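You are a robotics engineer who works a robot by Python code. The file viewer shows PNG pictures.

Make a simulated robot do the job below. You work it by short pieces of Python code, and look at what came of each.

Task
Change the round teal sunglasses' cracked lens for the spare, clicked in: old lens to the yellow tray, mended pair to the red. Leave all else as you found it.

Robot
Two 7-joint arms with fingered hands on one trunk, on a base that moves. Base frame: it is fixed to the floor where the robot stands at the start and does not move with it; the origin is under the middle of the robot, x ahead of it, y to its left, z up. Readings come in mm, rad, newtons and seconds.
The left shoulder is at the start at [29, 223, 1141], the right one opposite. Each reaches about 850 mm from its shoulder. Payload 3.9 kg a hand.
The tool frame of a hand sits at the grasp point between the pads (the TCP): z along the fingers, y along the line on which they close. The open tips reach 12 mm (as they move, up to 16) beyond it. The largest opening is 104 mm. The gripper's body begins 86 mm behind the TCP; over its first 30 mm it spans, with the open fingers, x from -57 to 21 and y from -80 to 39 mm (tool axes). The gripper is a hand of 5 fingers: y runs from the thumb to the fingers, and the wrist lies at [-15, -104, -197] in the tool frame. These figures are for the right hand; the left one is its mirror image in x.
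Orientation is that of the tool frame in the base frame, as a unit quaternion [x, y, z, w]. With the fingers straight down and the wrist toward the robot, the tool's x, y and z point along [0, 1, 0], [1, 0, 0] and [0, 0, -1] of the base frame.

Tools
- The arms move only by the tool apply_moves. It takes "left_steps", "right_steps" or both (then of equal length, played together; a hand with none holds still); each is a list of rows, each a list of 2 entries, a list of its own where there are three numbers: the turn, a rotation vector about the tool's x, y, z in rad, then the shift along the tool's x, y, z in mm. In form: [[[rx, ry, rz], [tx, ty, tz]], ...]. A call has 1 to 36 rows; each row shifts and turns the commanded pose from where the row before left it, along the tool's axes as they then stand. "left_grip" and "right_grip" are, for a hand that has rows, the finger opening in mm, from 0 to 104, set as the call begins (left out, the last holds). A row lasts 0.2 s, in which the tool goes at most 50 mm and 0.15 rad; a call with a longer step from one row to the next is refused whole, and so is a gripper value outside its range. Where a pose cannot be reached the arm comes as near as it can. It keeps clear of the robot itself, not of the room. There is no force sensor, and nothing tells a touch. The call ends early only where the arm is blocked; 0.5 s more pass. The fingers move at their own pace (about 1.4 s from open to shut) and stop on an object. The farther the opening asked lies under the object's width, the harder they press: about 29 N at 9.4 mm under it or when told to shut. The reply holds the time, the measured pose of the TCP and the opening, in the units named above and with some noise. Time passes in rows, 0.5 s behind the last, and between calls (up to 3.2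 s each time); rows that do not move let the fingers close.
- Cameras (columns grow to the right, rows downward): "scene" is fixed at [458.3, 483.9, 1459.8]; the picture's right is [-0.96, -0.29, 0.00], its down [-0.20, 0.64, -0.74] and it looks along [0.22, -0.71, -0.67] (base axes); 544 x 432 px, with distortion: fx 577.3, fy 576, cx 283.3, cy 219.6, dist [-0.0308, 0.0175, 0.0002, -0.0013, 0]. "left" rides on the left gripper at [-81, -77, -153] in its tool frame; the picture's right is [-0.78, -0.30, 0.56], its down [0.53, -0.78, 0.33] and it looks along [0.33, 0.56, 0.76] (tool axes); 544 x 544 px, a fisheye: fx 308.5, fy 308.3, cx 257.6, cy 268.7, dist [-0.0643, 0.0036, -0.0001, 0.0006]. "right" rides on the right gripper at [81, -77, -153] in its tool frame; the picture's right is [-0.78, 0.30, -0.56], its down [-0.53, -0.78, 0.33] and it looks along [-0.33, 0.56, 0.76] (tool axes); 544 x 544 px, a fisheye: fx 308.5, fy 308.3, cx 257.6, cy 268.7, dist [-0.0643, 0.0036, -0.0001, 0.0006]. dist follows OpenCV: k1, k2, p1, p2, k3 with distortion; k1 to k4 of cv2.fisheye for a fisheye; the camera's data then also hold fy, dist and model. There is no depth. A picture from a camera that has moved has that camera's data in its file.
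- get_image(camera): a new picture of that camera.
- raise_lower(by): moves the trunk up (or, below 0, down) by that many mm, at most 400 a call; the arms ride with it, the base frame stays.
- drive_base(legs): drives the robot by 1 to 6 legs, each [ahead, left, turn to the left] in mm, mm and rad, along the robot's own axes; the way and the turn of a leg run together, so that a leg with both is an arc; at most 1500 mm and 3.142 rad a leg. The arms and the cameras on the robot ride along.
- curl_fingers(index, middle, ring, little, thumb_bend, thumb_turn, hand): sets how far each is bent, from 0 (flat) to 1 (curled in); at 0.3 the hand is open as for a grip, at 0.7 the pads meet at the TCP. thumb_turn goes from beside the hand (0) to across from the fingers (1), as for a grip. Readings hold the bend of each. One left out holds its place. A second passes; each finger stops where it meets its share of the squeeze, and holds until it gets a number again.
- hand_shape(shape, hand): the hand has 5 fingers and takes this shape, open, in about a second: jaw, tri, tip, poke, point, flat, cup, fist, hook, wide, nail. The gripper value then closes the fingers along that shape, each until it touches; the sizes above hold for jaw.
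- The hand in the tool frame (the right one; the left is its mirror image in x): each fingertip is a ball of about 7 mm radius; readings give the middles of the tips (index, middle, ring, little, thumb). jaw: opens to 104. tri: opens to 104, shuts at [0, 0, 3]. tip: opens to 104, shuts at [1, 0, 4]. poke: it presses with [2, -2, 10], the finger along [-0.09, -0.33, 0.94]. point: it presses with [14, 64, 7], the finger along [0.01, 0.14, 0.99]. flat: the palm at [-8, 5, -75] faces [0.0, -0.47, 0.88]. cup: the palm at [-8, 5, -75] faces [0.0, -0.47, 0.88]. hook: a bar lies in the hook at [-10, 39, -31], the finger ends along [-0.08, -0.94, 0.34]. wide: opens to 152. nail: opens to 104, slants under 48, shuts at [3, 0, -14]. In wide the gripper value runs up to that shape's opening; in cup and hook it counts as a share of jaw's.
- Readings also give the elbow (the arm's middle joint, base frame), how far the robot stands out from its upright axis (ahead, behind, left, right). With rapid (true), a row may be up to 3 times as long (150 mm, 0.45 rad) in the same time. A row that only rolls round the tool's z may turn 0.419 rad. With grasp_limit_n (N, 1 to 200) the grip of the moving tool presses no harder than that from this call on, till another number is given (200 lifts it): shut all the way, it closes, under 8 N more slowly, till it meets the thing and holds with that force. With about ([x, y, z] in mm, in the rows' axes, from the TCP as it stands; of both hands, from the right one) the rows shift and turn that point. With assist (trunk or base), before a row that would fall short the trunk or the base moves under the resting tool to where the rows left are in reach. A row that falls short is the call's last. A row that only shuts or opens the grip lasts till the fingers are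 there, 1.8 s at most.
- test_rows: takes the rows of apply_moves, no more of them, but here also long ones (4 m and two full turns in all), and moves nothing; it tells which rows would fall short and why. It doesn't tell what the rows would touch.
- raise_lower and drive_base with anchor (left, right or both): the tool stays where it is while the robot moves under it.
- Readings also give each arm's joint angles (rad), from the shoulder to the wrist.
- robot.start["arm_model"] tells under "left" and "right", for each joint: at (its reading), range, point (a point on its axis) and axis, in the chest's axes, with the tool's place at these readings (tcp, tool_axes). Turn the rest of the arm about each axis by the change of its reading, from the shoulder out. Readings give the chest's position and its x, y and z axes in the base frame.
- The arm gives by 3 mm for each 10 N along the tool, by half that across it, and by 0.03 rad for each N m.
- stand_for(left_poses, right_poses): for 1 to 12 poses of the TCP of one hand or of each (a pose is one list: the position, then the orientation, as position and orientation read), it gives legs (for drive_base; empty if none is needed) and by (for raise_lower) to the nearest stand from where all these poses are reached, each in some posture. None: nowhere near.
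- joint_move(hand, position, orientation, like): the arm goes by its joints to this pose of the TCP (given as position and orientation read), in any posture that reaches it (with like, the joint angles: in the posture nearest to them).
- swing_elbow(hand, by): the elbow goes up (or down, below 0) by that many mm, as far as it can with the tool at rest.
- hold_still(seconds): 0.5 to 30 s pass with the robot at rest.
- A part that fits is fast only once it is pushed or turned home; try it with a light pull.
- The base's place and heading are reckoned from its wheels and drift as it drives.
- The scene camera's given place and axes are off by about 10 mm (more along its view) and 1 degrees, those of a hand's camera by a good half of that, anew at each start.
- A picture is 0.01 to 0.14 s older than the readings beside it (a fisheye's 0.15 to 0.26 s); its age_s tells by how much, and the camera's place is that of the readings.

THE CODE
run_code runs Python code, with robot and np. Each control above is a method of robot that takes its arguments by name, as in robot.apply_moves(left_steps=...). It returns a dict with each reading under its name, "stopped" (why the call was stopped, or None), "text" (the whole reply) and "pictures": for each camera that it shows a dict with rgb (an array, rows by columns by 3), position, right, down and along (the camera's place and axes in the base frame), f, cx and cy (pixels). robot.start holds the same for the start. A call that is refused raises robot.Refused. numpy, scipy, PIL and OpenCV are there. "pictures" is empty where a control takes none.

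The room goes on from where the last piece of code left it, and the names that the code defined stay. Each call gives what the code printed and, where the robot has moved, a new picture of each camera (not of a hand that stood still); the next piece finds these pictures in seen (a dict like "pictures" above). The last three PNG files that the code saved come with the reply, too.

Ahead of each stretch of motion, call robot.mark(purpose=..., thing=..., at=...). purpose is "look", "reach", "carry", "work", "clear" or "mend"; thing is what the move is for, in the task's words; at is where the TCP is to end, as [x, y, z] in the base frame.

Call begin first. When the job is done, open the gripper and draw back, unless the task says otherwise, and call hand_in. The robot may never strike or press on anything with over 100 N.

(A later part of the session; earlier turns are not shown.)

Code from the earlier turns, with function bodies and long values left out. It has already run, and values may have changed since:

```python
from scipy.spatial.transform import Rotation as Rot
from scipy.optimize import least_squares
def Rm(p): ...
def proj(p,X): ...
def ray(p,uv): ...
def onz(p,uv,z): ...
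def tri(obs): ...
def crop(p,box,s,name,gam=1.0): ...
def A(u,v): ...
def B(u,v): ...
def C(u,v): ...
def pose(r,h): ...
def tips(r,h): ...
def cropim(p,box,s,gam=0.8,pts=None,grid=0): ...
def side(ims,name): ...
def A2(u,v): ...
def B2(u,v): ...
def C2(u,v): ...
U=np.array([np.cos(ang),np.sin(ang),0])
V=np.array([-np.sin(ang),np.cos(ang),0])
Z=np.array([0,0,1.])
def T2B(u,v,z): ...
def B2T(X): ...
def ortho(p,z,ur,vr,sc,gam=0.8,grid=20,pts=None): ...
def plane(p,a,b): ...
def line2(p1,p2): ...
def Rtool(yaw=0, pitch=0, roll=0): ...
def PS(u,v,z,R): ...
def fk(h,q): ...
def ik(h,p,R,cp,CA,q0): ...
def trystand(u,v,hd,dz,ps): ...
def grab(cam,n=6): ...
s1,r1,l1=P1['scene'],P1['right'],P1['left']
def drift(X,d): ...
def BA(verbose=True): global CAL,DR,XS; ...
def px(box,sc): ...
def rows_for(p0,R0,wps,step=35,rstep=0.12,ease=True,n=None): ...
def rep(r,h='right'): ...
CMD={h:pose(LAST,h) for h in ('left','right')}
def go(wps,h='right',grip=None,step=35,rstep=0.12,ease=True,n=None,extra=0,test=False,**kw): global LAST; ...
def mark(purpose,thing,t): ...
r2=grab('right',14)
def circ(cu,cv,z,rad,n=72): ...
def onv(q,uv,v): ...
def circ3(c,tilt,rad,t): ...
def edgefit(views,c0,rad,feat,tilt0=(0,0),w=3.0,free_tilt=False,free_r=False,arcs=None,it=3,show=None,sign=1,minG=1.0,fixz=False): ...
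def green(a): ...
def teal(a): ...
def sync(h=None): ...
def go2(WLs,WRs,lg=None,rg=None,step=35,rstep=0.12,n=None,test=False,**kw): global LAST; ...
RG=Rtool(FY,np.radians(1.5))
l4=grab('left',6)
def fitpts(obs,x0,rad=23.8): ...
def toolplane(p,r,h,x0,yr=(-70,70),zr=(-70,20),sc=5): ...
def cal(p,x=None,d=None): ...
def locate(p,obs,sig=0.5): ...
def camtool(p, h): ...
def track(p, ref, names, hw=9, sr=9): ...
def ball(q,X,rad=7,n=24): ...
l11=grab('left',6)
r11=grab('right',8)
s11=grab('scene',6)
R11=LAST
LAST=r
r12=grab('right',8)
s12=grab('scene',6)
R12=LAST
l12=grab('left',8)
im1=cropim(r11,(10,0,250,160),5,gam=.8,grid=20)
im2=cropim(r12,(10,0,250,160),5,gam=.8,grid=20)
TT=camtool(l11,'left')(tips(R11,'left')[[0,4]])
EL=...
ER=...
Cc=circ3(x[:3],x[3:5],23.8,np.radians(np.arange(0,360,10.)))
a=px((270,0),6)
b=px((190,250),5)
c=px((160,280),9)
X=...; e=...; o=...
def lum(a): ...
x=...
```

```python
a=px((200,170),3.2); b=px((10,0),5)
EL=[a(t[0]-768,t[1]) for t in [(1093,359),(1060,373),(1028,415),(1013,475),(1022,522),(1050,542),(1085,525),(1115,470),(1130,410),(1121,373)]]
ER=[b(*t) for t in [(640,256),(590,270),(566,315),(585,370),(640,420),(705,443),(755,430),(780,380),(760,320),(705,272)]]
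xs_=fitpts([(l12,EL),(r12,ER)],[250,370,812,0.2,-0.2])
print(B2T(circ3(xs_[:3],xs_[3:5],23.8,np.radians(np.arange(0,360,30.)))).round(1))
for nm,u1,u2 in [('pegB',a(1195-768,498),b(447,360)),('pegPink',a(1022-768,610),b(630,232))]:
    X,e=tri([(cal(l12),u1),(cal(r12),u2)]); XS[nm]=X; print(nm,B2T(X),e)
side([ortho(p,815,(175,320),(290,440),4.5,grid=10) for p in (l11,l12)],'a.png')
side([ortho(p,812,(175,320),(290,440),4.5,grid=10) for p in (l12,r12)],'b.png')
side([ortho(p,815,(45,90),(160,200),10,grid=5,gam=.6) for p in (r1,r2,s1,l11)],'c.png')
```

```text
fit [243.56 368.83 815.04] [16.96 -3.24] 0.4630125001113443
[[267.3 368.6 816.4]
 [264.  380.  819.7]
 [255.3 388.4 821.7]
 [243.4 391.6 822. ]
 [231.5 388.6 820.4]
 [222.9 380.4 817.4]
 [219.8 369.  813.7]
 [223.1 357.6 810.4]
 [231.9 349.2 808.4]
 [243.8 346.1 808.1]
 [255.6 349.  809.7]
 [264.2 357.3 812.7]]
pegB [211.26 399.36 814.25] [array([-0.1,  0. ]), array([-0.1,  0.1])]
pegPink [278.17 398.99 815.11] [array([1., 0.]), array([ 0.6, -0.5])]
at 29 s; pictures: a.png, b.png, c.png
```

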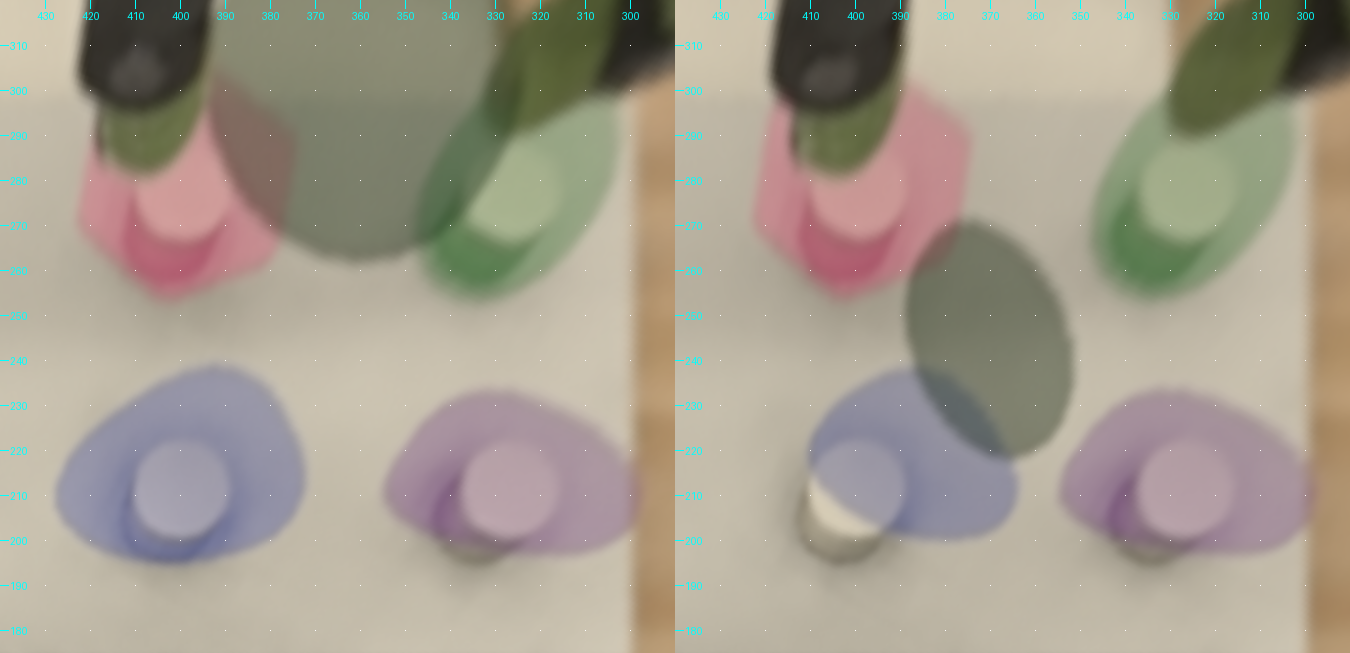

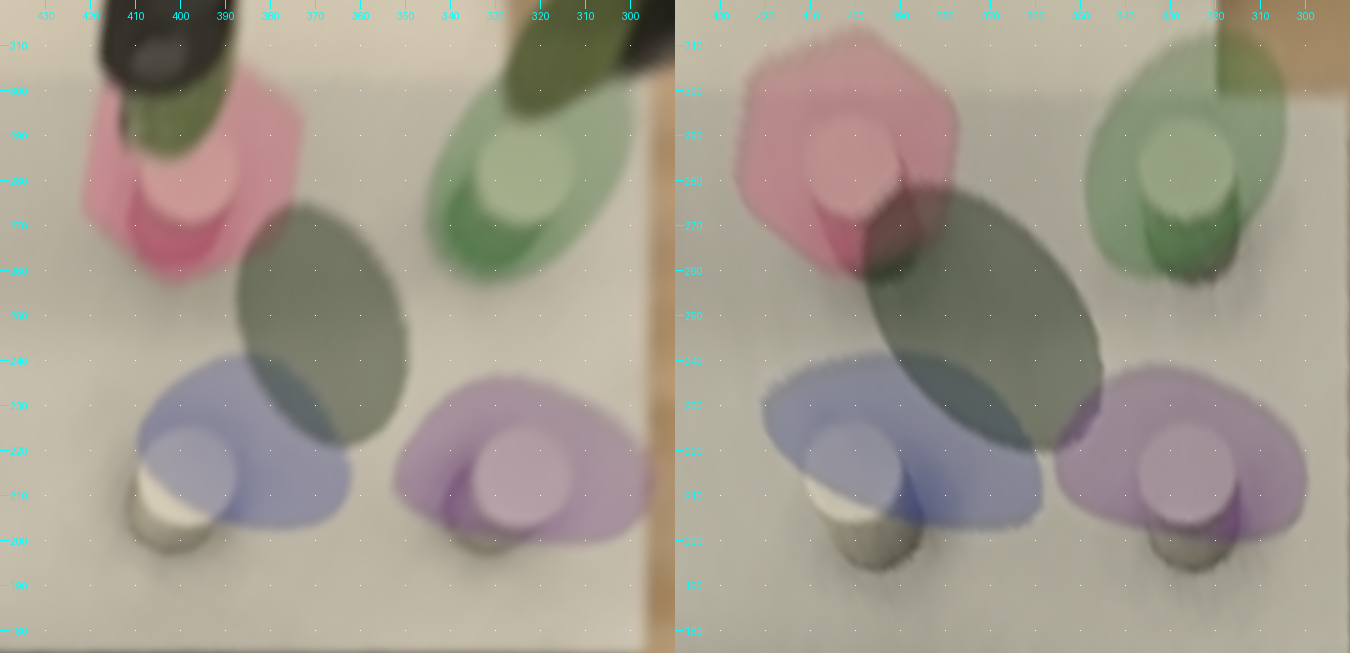

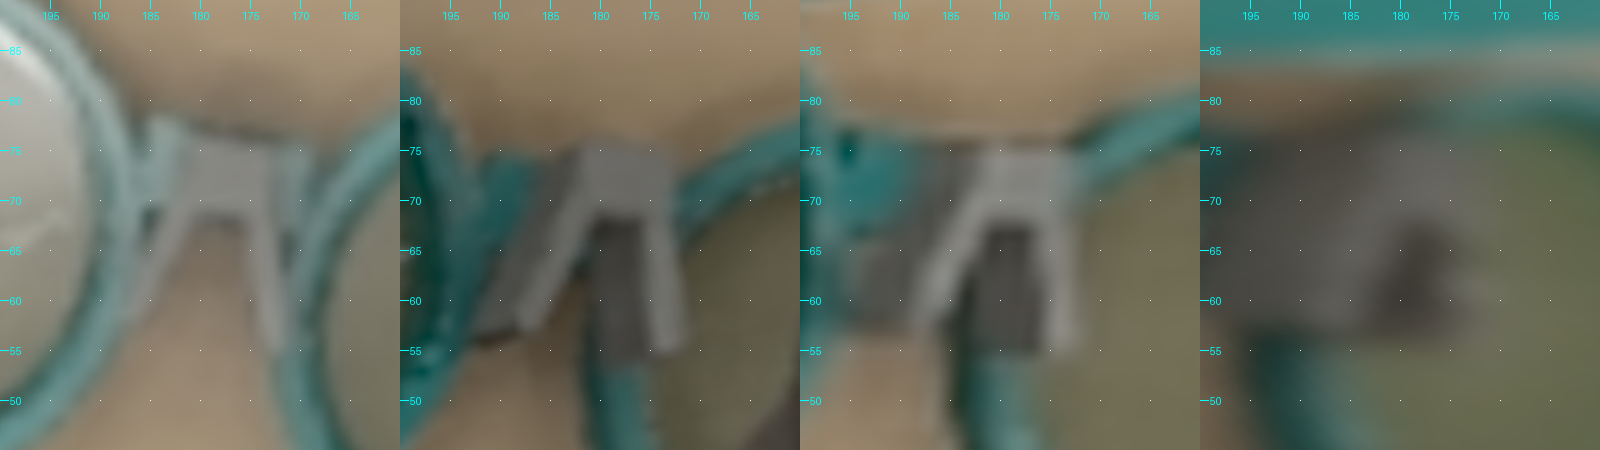

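```python
FY=np.radians(-9); RN=Rtool(FY,np.radians(1.0),np.radians(-3))
cR=B2T(CMD['right'][0])
mark('mend','round teal sunglasses',(66,178.5,814.4))
r=go([(cR+[0,-2,9],RG),((66.3,184,818.5),RN),((66.3,178.8,812.6),RN)],grip=46,step=14,grasp_limit_n=14)
print(B2T(tips(r,'right')[[0,1,4]]))
r13=grab('right',8); s13=grab('scene',6); l13=grab('left',6); R13=LAST
o=track(r13,r11,['sheet1','sheet2','mat1','pegP','pegG','blockc_low','blockc','glassc']); print(list(o)); locate(r13,o)
o=track(l13,l11,['sheet1','pegP','pegG','blockc_low','mat1','blockc']); print(list(o)); locate(l13,o)
TT=camtool(r13,'right')(tips(R13,'right')[[0,1,4]]); print('located',B2T(TT))
side([cropim(r13,(170,260,300,400),6,gam=.55,grid=10),cropim(s13,(165,250,255,350),8,gam=.55,grid=10)],'a.png')
side([ortho(p,815,(30,110),(150,210),7,grid=5,gam=.6,pts=B2T(TT)) for p in (r13,s13,l13)],'b.png')
```

```text
stopped None | t 30.3 right T [ 65.41 177.49 814.7 ] yaw -8.7 z [0.01, -0.063, -0.998] open 46.0 elbow [-289.   36.  931.] q [0.611, 0.721, -0.806, 2.14, 0.443, -1.419, 0.71]
  tips [[8.9, 30.5, 3.9], [-8.2, 29.7, 4.1], [-24.8, -7.0, -56.1], [-36.2, -8.1, -62.2], [0.6, -30.7, 3.3]] bend [0.53, 0.53, 0.95, 0.96, 0.51, 1.0]
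  err [-0.89 -1.31  2.1 ] rot [-0.45 -0.23  0.3 ]
[[ 96.94 181.41 810.86]
 [ 93.55 164.65 811.68]
 [ 35.19 182.51 810.78]]
['sheet1', 'sheet2', 'mat1', 'pegP', 'pegG', 'blockc_low', 'blockc', 'glassc']
fix [ 0.14  0.   -0.06] [-0.96 -1.77  0.33] rms 0.62
['sheet1', 'pegP', 'blockc_low', 'mat1', 'blockc']
fix [ 0.18 -0.14 -0.05] [ 0.31  0.94 -0.2 ] rms 0.12
located [[ 98.   182.58 810.44]
 [ 94.57 165.83 811.27]
 [ 36.25 183.82 810.46]]
at 30 s; pictures: scene, right, a.png, b.png
```

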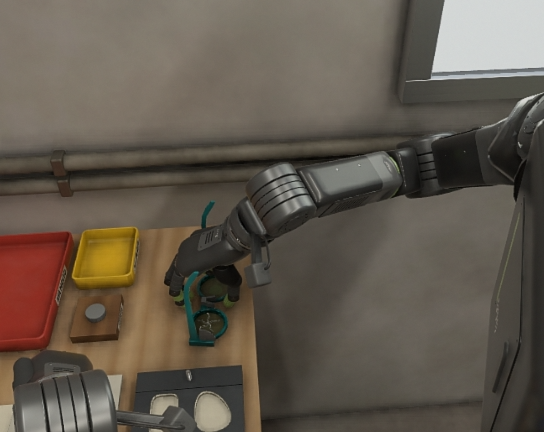

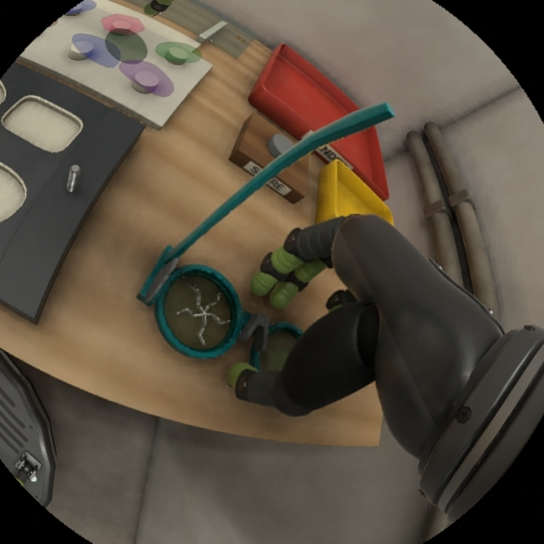

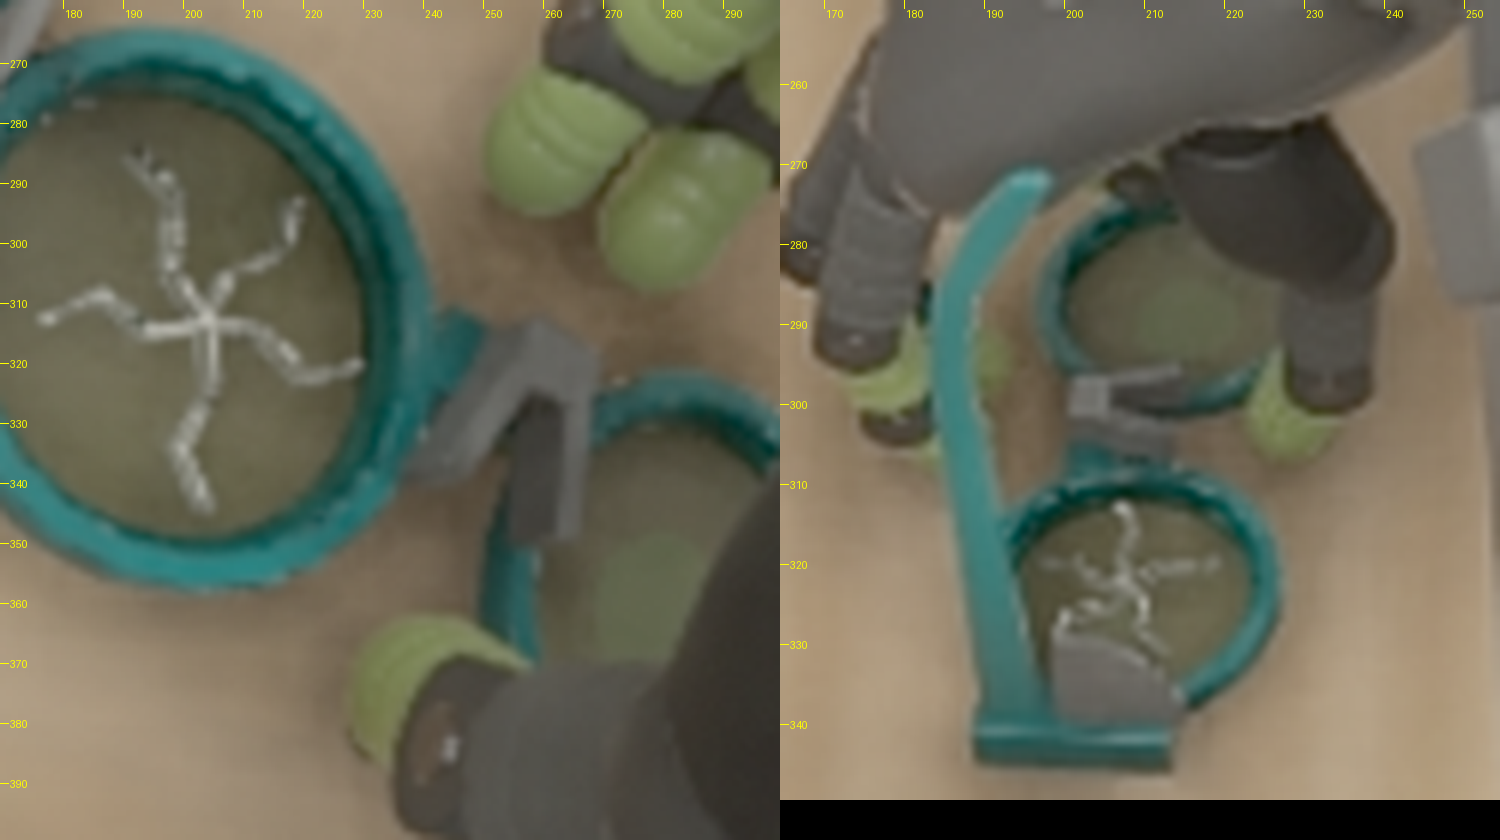

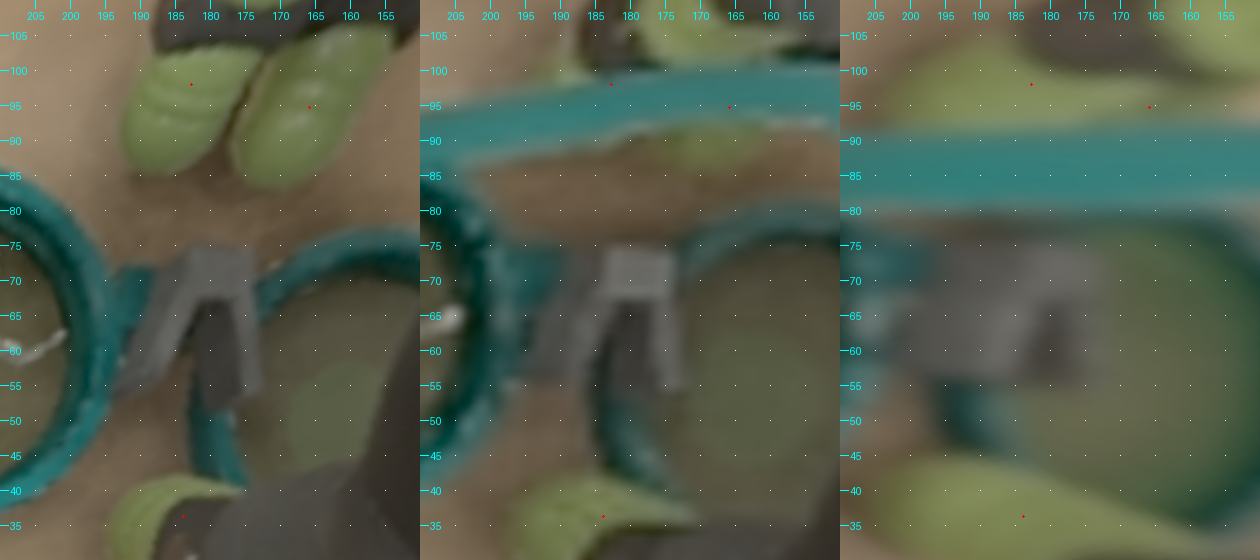

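```python
mark('reach','round teal sunglasses',(65.4,178,814.4))
r=robot.swing_elbow(hand='right',by=-55); LAST=r; rep(r); print(r['text'].split('\n')[0:2]); print(B2T(tips(r,'right')[[0,1,4]]))
```

```text
stopped None | t 31.1 right T [ 65.51 177.98 814.4 ] yaw -8.7 z [0.012, -0.059, -0.998] open 46.0 elbow [-298.   83.  882.] q [0.44, 0.552, -0.562, 2.14, 0.361, -1.511, 0.494]
  tips [[8.9, 30.5, 3.9], [-8.2, 29.7, 4.1], [-24.8, -7.0, -56.1], [-36.2, -8.1, -62.2], [0.6, -30.7, 3.3]] bend [0.53, 0.53, 0.95, 0.96, 0.51, 1.0]
['t: 31.1', 'left_position: [796.3, 273.9, 866.7]']
[[ 97.06 181.93 810.65]
 [ 93.67 165.16 811.41]
 [ 35.31 183.02 810.42]]
at 31 s; pictures: scene
```

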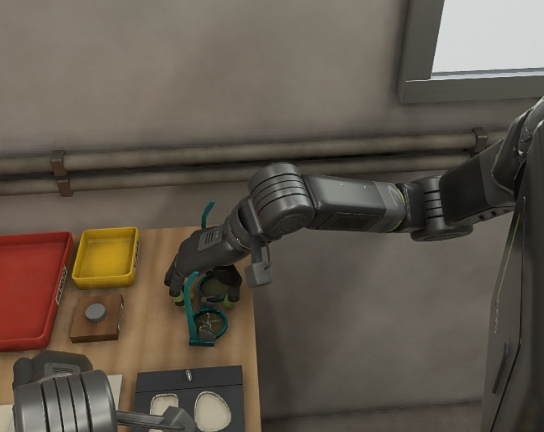

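```python
cR=B2T(CMD['right'][0])
r=go([(cR+[-0.5,0.3,-1.0],RN)],grip=0,n=1,extra=4,grasp_limit_n=14)
print(B2T(tips(r,'right')[[0,1,4]]))
r14=grab('right',6); s14=grab('scene',6); l14=grab('left',6); R14=LAST
side([cropim(r14,(170,260,300,400),5,gam=.55,grid=10),cropim(s14,(165,250,255,350),6,gam=.55,grid=10),cropim(l14,(270,0,400,105),4,gam=.6)],'a.png')
```

```text
stopped None | t 33.4 right T [ 64.99 179.3  812.6 ] yaw -8.8 z [0.012, -0.059, -0.998] open 2.4 elbow [-299.   85.  881.] q [0.436, 0.553, -0.565, 2.14, 0.354, -1.506, 0.497]
  tips [[9.5, 6.9, 4.1], [-7.7, 11.1, 3.8], [-24.8, -7.0, -56.1], [-36.2, -8.1, -62.2], [0.0, -8.4, 2.1]] bend [0.69, 0.67, 0.95, 0.96, 0.69, 1.0]
  err [-0.81  0.2   1.  ] rot [-0.19 -0.28  0.21]
[[ 73.32 187.37 808.11]
 [ 74.82 169.78 809.48]
 [ 56.71 180.46 810.32]]
at 33 s; pictures: scene, right, a.png
```

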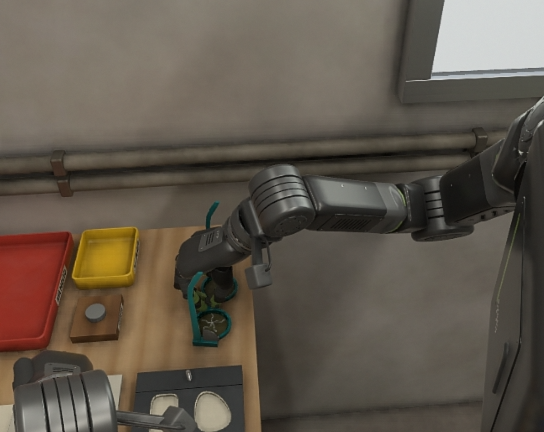

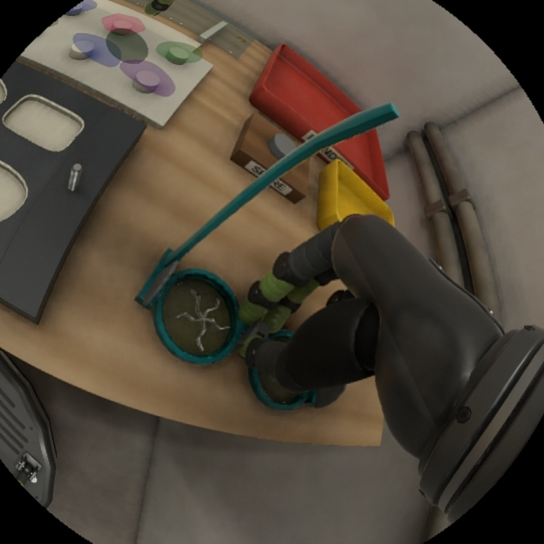

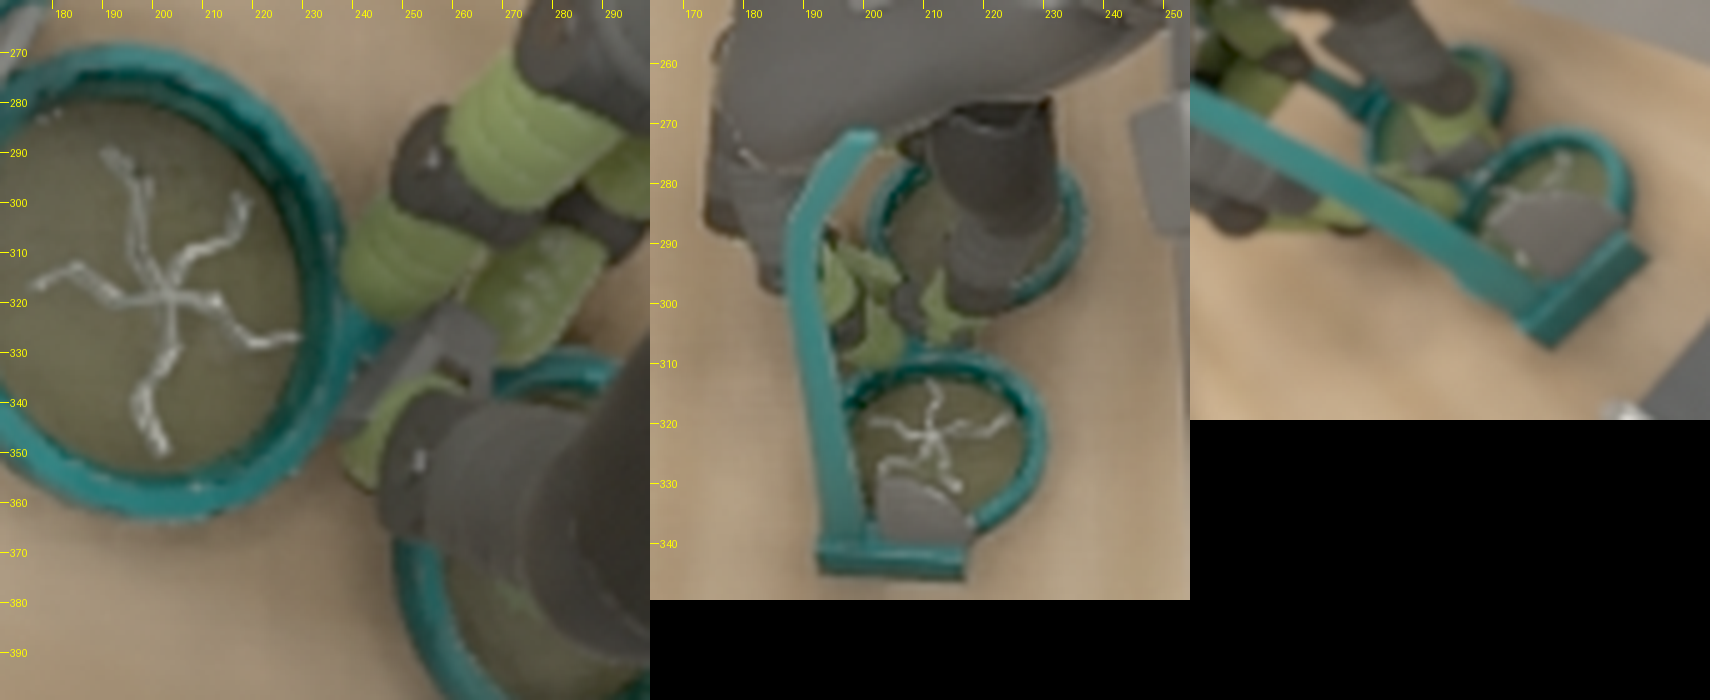

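```python
cR=B2T(CMD['right'][0])
mark('carry','round teal sunglasses',cR+[0,0,14])
r=go([(cR+[0,0,14],RN)],n=3)
print(B2T(tips(r,'right')[[0,1,4]]))
r15=grab('right',6); s15=grab('scene',6); l15=grab('left',6); R15=LAST
side([cropim(r15,(130,240,310,420),4,gam=.55,grid=10),cropim(s15,(165,240,255,350),6,gam=.55,grid=10),cropim(l15,(250,0,400,105),4,gam=.6)],'a.png')
```

```text
stopped None | t 34.7 right T [ 64.28 178.4  824.5 ] yaw -8.5 z [0.013, -0.061, -0.998] open 1.2 elbow [-290.   82.  885.] q [0.459, 0.552, -0.557, 2.159, 0.374, -1.545, 0.497]
  tips [[8.2, 2.9, 2.7], [-9.0, 9.0, 3.4], [-25.5, -5.5, -63.8], [-36.9, -6.8, -68.6], [0.8, -5.0, 1.8]] bend [0.71, 0.69, 1.0, 1.0, 0.71, 1.0]
  err [-1.52 -0.7  -1.1 ] rot [-0.27 -0.36  0.46]
[[ 68.41 185.9  821.39]
 [ 71.88 167.98 821.83]
 [ 59.48 179.83 822.54]]
at 35 s; pictures: scene, right, a.png
```

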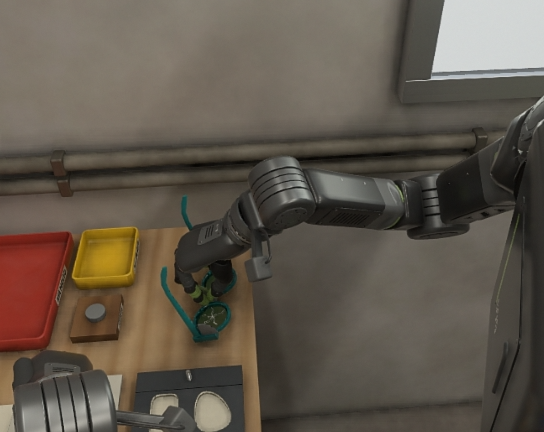

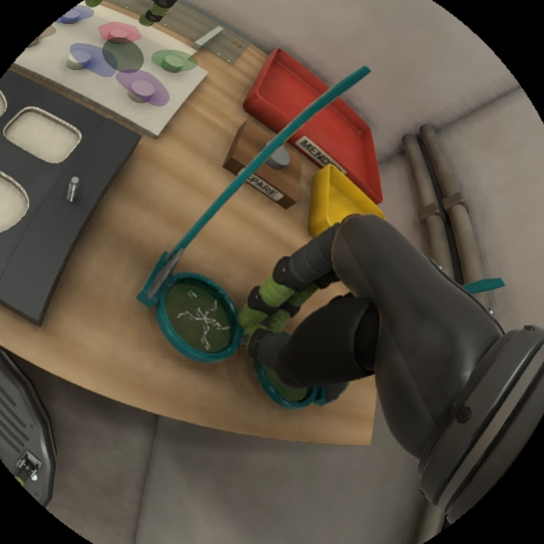

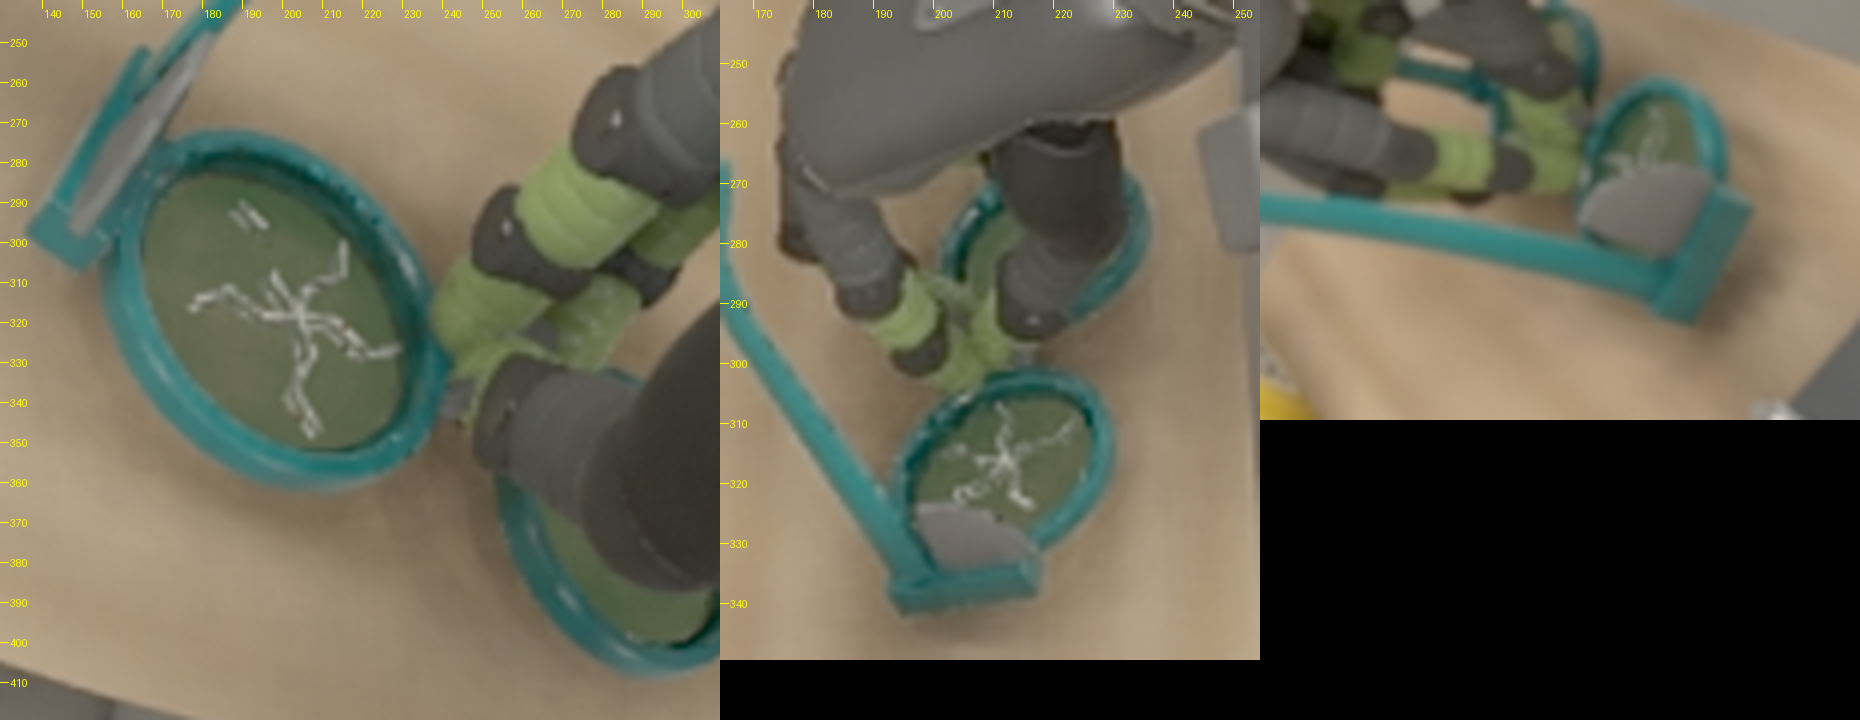

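```python
r16=grab('right',6); s16=grab('scene',6); l16=grab('left',6)
side([cropim(r16,(130,240,310,420),4,gam=.55,grid=10),cropim(s16,(150,185,255,350),5,gam=.55,grid=10)],'a.png')
print('diff',np.abs(r16['f32']-r15['f32'])[50:420,130:400].mean(), np.abs(s16['f32']-s15['f32'])[190:350,150:240].mean())
side([cropim(r15,(330,50,390,100),8,grid=10),cropim(r16,(330,50,390,100),8,grid=10)],'b.png')
```

```text
diff 0.4263025 0.3440625
at 35 s; pictures: a.png, b.png
```

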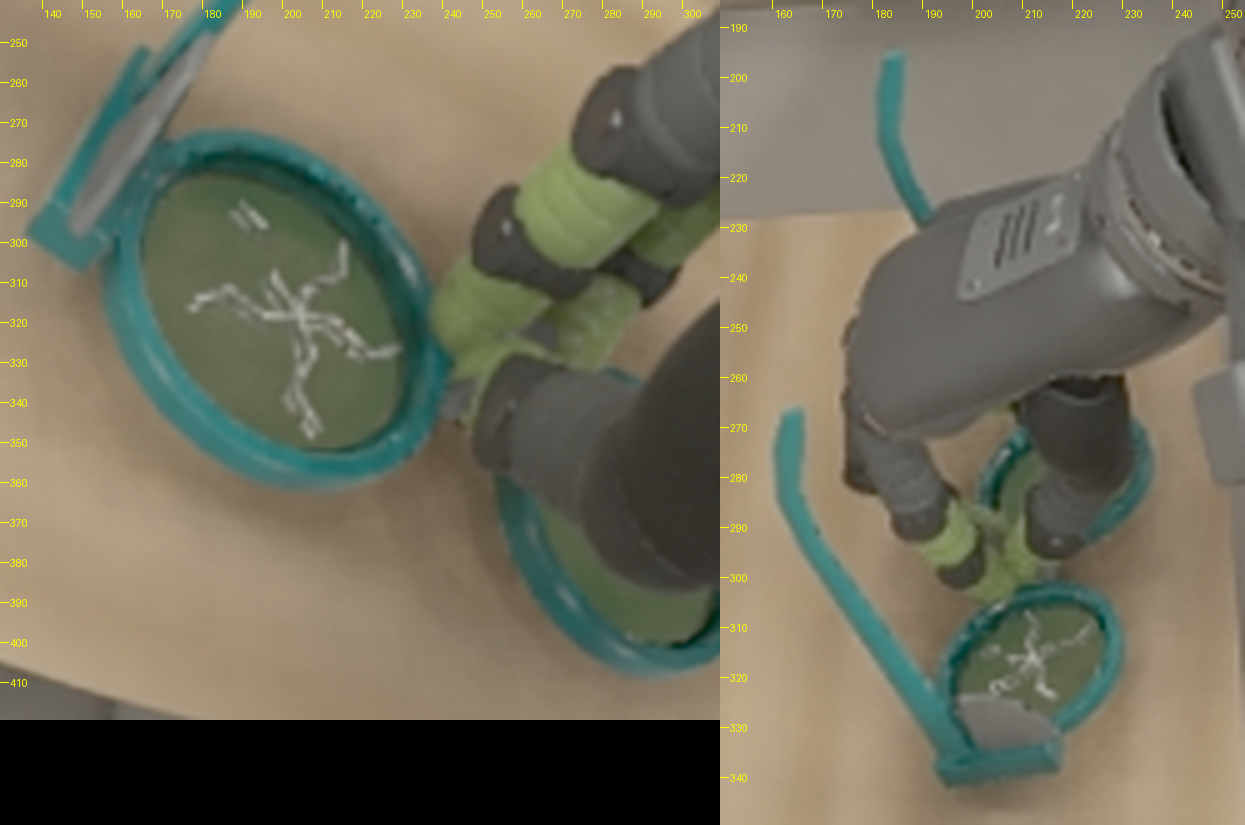

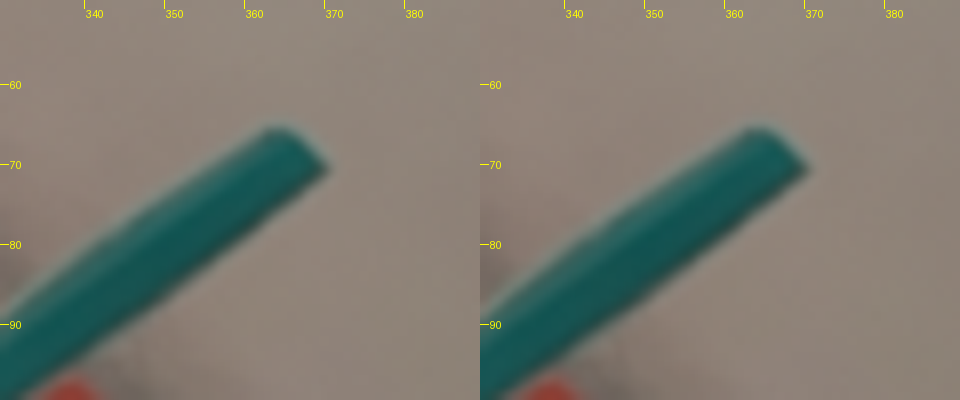

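```python
y0=np.radians(-10.1); RF0=np.c_[np.cos(y0)*U+np.sin(y0)*V,-np.sin(y0)*U+np.cos(y0)*V,Z]; PF0=T2B(67.5,213.6,800)
# frame axes: x forward (top of the glasses), y left, z along the temples; origin under the cracked lens
FM={n:RF0.T@(XS[n]-PF0) for n in ['crack','tipL','tipR','nose','lensR']}
for n,t in dict(nearbot=(61.0,252.2,800.2),farbot=(94.2,247.5,800.6),shield=(75.4,245.3,832.8)).items(): FM[n]=RF0.T@(T2B(*t)-PF0)
print({k:v.round(1).tolist() for k,v in FM.items()})
def fitframe(obs,x0=None):
    def f(y):
        R=Rot.from_rotvec(y[3:]).as_matrix()@RF0; p=T2B(*y[:3])
        return np.concatenate([proj(cal(q),p+R@FM[n])[0]-u for q,n,u in obs])
    if x0 is None: x0=np.r_[67,213,800,0,0,0]
    o=least_squares(f,x0,x_scale=[1,1,1,.01,.01,.01],loss='soft_l1'); R=Rot.from_rotvec(o.x[3:]).as_matrix()@RF0
    e=Rot.from_matrix(np.c_[U,V,Z].T@R).as_euler('ZYX',degrees=True)
    print('frame at',o.x[:3],'yaw,pitch(fwd),roll(left up)',e,'res',o.fun.round(1)); return T2B(*o.x[:3]),R
def framepts(F):
    p,R=F; t=np.linspace(0,2*np.pi,24,endpoint=False); c=np.c_[27.8*np.cos(t),27.8*np.sin(t),np.full(24,3.2)]
    return p+np.r_[c,c+[0,-69.4,0],list(FM.values())]@R.T
o=track(r15,r13,['sheet1','sheet2','mat1','pegP','pegG','blockc_low','blockc','glassc']); locate(r15,o)
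a=px((130,240),4); b=px((150,185),5)
F15=fitframe([(r15,'tipL',(366.3,68)),(s15,'tipL',b(792-720,412)),(s15,'tipR',b(893-720,54)),(r15,'crack',a(298,313)),(s15,'crack',b(1030-720,658)),(r15,'tipR',(501,284))])
side([cropim(r15,(120,50,520,420),2,gam=.6,pts=proj(cal(r15),framepts(F15))),cropim(s15,(150,185,255,350),5,gam=.6,pts=proj(cal(s15),framepts(F15)))],'a.png')
TT=camtool(r15,'right')(tips(R15,'right')[[0,1,4]]); print('tips in frame',((TT-F15[0])@F15[1]))
print('lowest',B2T(framepts(F15))[:,2].min()-3)
```

```text
{'crack': [0.0, -2.6, 2.8], 'tipL': [-4.6, 31.2, 147.1], 'tipR': [-5.2, -102.7, 147.2], 'nose': [11.1, -34.5, 14.8], 'lensR': [-0.0, -70.4, 0.2], 'nearbot': [-13.2, 36.9, 0.2], 'farbot': [20.3, 38.1, 0.6], 'shield': [2.2, 32.6, 32.8]}
fix [-0.01 -0.02 -0.14] [-0.39 -0.07 -0.01] rms 0.24
frame at [ 59.22 216.5  814.04] yaw,pitch(fwd),roll(left up) [-9.31 17.4  -1.24] res [ 0.5  1.  -0.4  1.8  0.8  1.  -0.8  0.1 -0.8  0.5  2.3 -1.2]
tips in frame [[ 11.19 -28.6   10.38]
 [ 17.07 -45.79  12.3 ]
 [  3.37 -36.     8.96]]
lowest 804.7411208771423
at 35 s; pictures: a.png
```

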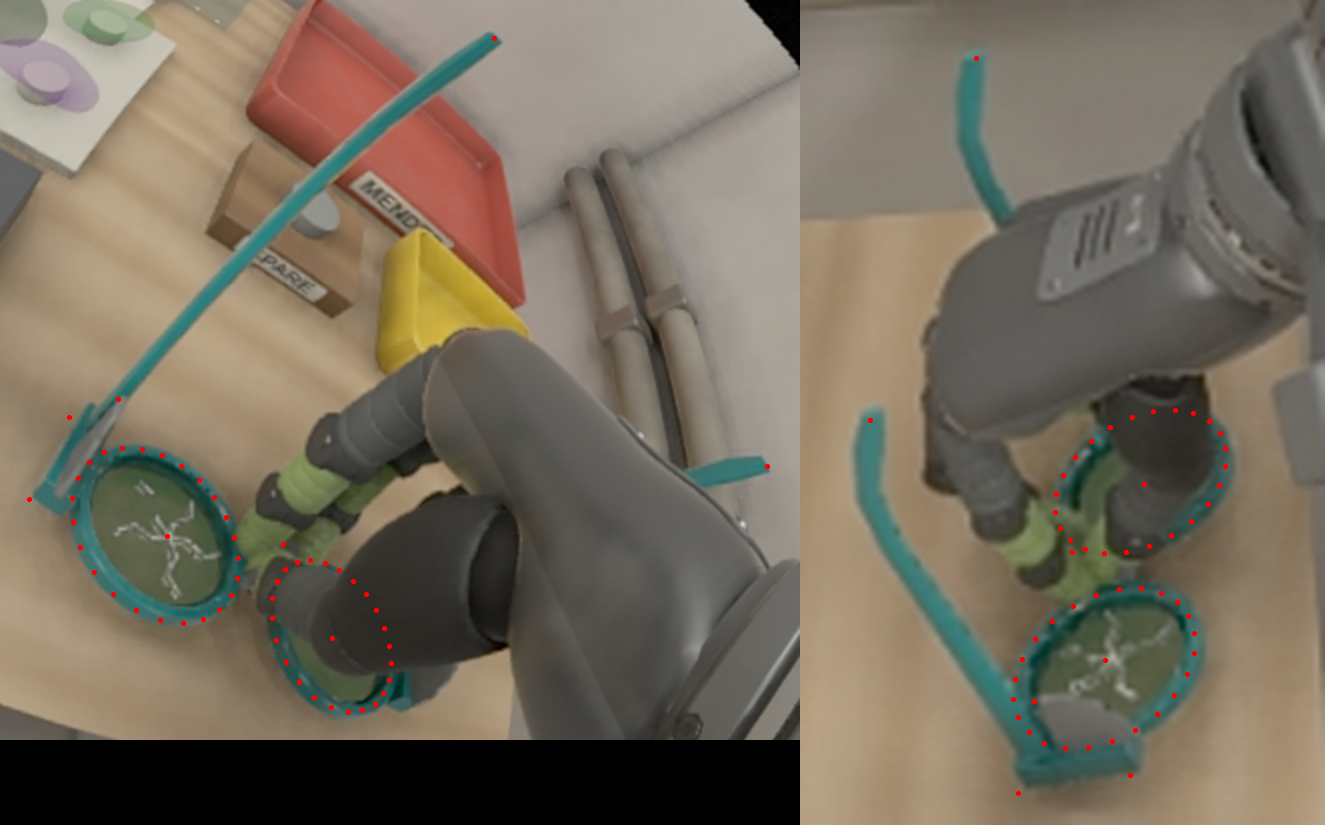

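```python
BT=np.c_[U,V,Z]
def FP(u,v,z,yaw,pitch=0,roll=0): return T2B(u,v,z),BT@Rot.from_euler('ZYX',[yaw,pitch,roll],degrees=True).as_matrix()
def handfor(Fnow,Ftgt,h='right'):
    p,R=CMD[h]; D=Ftgt[1]@Fnow[1].T
    return B2T(Ftgt[0]+D@(p-Fnow[0])),D@R
W=[handfor(F15,FP(85,212,840,-8,12,-1.5)),handfor(F15,FP(170,199,845,-4,3,-2)),handfor(F15,FP(224.4,193.5,832,-3,0,-2))]
print([w[0] for w in W]); go(W,test=True,step=25)
mark('carry','round teal sunglasses',W[-1][0])
r=go(W,step=25,rstep=0.07)
r17=grab('right',6); s17=grab('scene',6); l17=grab('left',6); R17=LAST
```

```text
[array([ 91.34, 174.98, 852.85]), array([176.79, 162.79, 859.79]), array([231.03, 157.45, 847.25])]
[[ 66. 179. 826.]
 [ 73. 178. 837.]
 [ 84. 176. 849.]
 [ 99. 174. 854.]
 [118. 171. 857.]
 [142. 167. 859.]
 [165. 164. 860.]
 [186. 162. 859.]
 [204. 160. 856.]
 [220. 158. 851.]
 [231. 157. 847.]]
every row is in reach
right fingertips at the last pose, as now bent (base frame): [[888.0, 69.0, 846.0], [900.0, 55.0, 848.0], [871.0, 33.0, 909.0], [872.0, 21.0, 914.0], [883.0, 60.0, 845.0]]
stopped None | t 37.6 right T [230.14 156.71 846.2 ] yaw -2.2 z [0.313, -0.081, -0.946] open 1.5 elbow [-210.  104.  898.] q [0.677, 0.38, -0.593, 1.686, 0.335, -1.058, 0.293]
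  tips [[8.2, 2.9, 2.7], [-9.0, 9.0, 3.4], [-24.6, -5.4, -65.0], [-36.8, -4.6, -69.8], [0.3, -4.0, 0.7]] bend [0.71, 0.68, 1.0, 1.0, 0.7, 1.0]
  err [-0.89 -0.75 -1.05] rot [-0.03 -0.11  0.25]
at 38 s; pictures: scene, right
```

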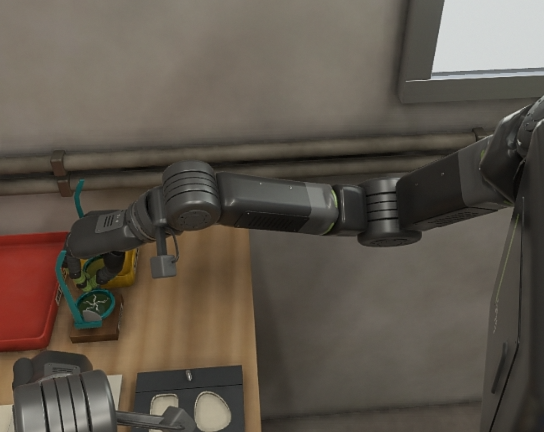

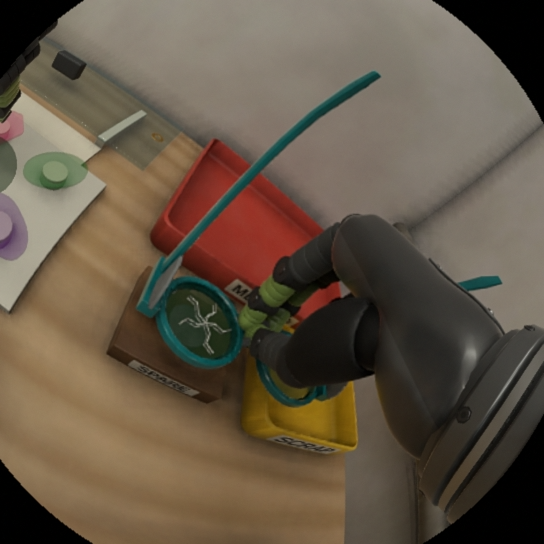

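```python
o=track(r17,r1,['sheet1','sheet2','pegG','blockc_low','blockc','glassc','knob']); print(list(o)); locate(r17,o)
o=track(l17,l11,['sheet1','pegP','pegG','blockc_low','mat1','blockc']); print(list(o)); locate(l17,o)
pd_=B2T(XS['ped']); post=circ(pd_[0],pd_[1],pd_[2],14,16)
Fp=FP(224.4,193.5,832,-3,0,-2)
side([cropim(r17,(95,240,365,460),4,gam=.55,grid=10,pts=proj(cal(r17),np.r_[post,list(XS.values())]))],'a.png')
side([cropim(s17,(45,170,145,350),6,gam=.55,grid=10,pts=proj(cal(s17),post)),cropim(l17,(190,60,300,210),6,gam=.55,grid=10,pts=proj(cal(l17),post))],'b.png')
side([cropim(r17,(355,55,395,95),8,grid=10),cropim(r17,(475,262,515,302),8,grid=10)],'c.png')
```

```text
['sheet2', 'pegG', 'blockc_low', 'blockc']
fix [-0.21 -0.02 -0.09] [ 0.78 -0.58 -0.64] rms 1.88
['sheet1', 'pegP', 'blockc_low', 'mat1', 'blockc']
fix [ 0.12 -0.14 -0.06] [ 0.28  1.1  -0.2 ] rms 0.18
at 38 s; pictures: a.png, b.png, c.png
```

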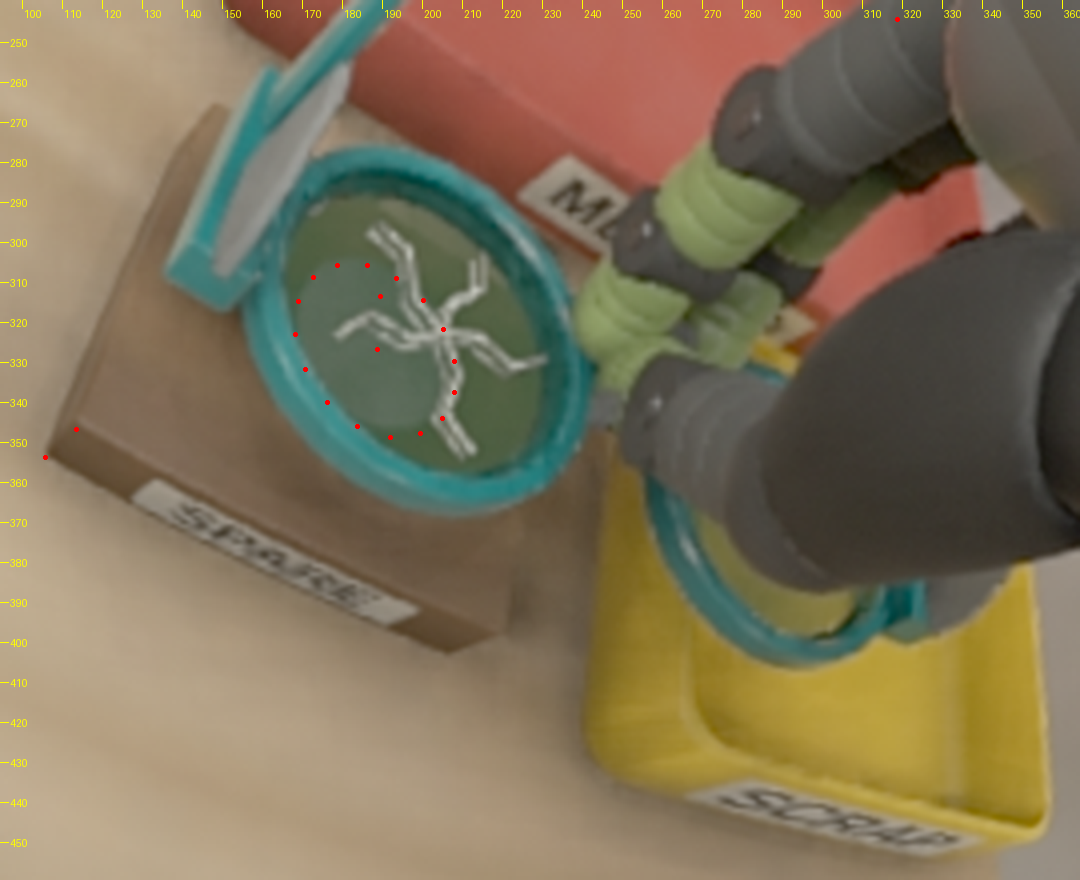

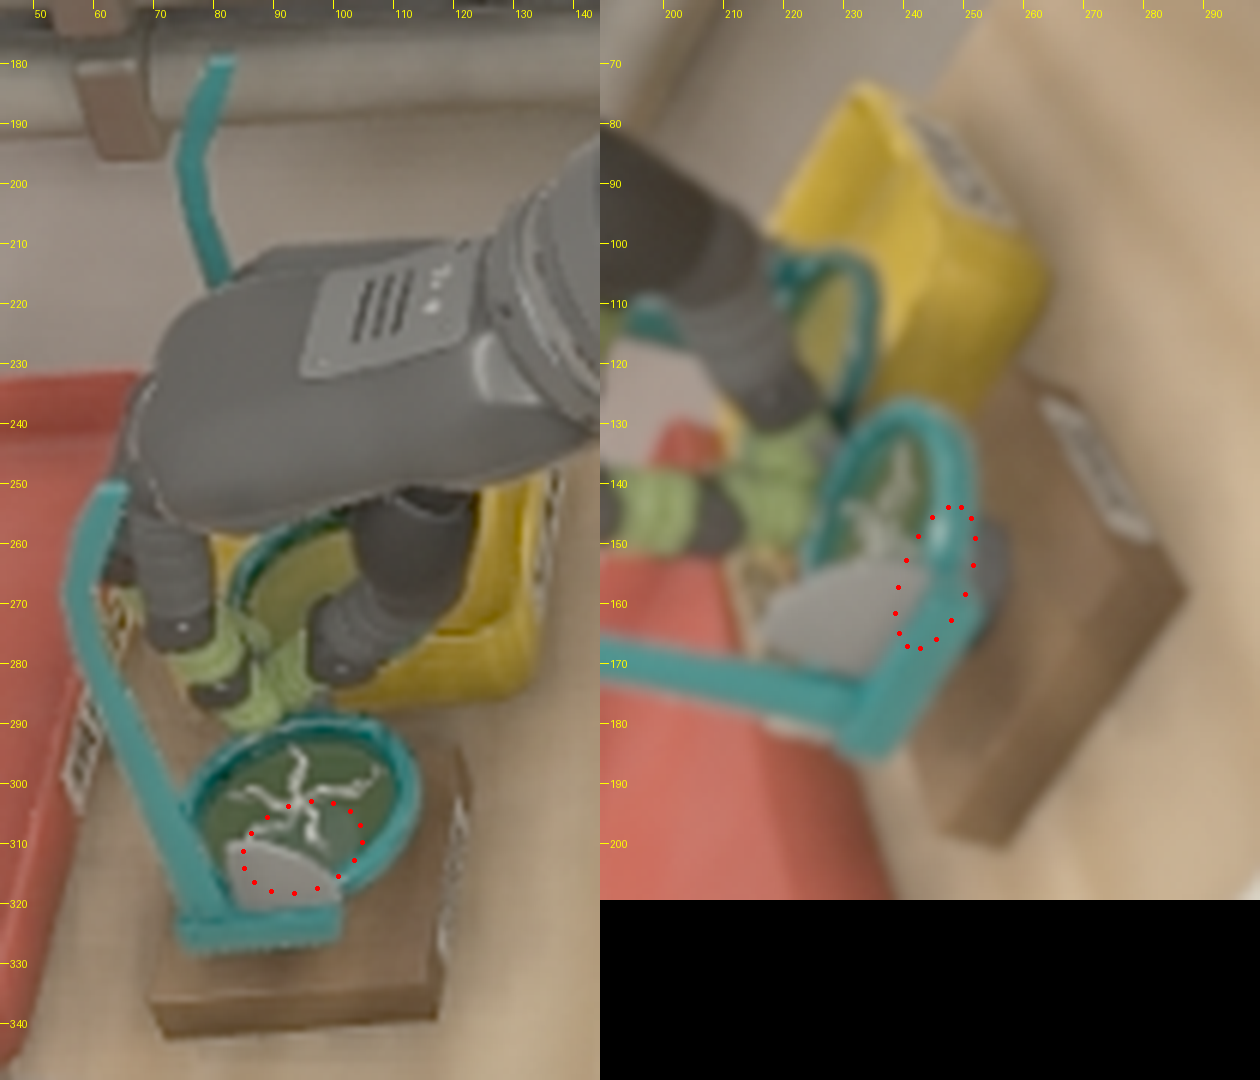

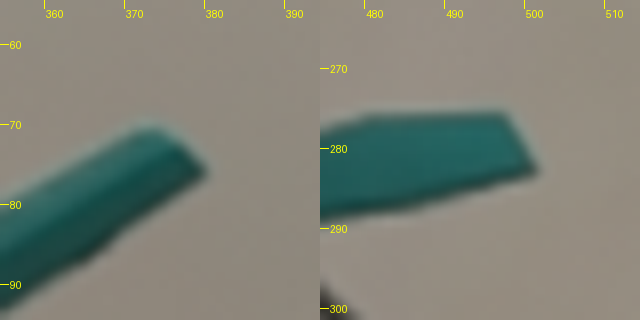

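```python
a=px((95,240),4); b=px((45,170),6); c=px((190,60),6)
locate(r17,dict(blockc_low=a(45,456),blockc=a(78,426),ped=a(378,345),sheet2=(105.5,185),pegG=(54.3,172),sheet1=(7.5,308),glassc=(144.5,168)))
F17=fitframe([(r17,'tipL',(376.5,73)),(s17,'tipL',b(114,487)),(s17,'tipR',b(224,62)),(r17,'crack',a(441,330)),(s17,'crack',b(298,800)),(r17,'tipR',(499.3,279)),(l17,'crack',c(878-600,522))],np.r_[224,193,832,0,0,0])
x=edgefit([r17,s17],B2T(F17[0]+F17[1]@[0,0,3.2]),27.8,teal,tilt0=np.radians([-2,0]),arcs=[[(-50,35),(130,235)],[(130,240),(-60,-20)]],show='b.png')
side([ortho(p,825,(170,280),(10,150),4,grid=10) for p in (s1,r1,r17,l4)],'a.png')
```

```text
fix [-0.15 -0.05 -0.23] [ 0.55  0.05 -0.13] rms 1.0
frame at [223.14 191.85 832.34] yaw,pitch(fwd),roll(left up) [ 0.19  1.39 -1.11] res [ 0.4  0.2 -0.4  0.6 -0.4  0.8  0.   0.4  0.2  0.6  0.9 -0.1  0.1  3.7]
circle [223.15 191.65 832.91] tilt [-2. -0.] r 27.8 n [30, 30] med 0.23
at 38 s; pictures: b.png
```

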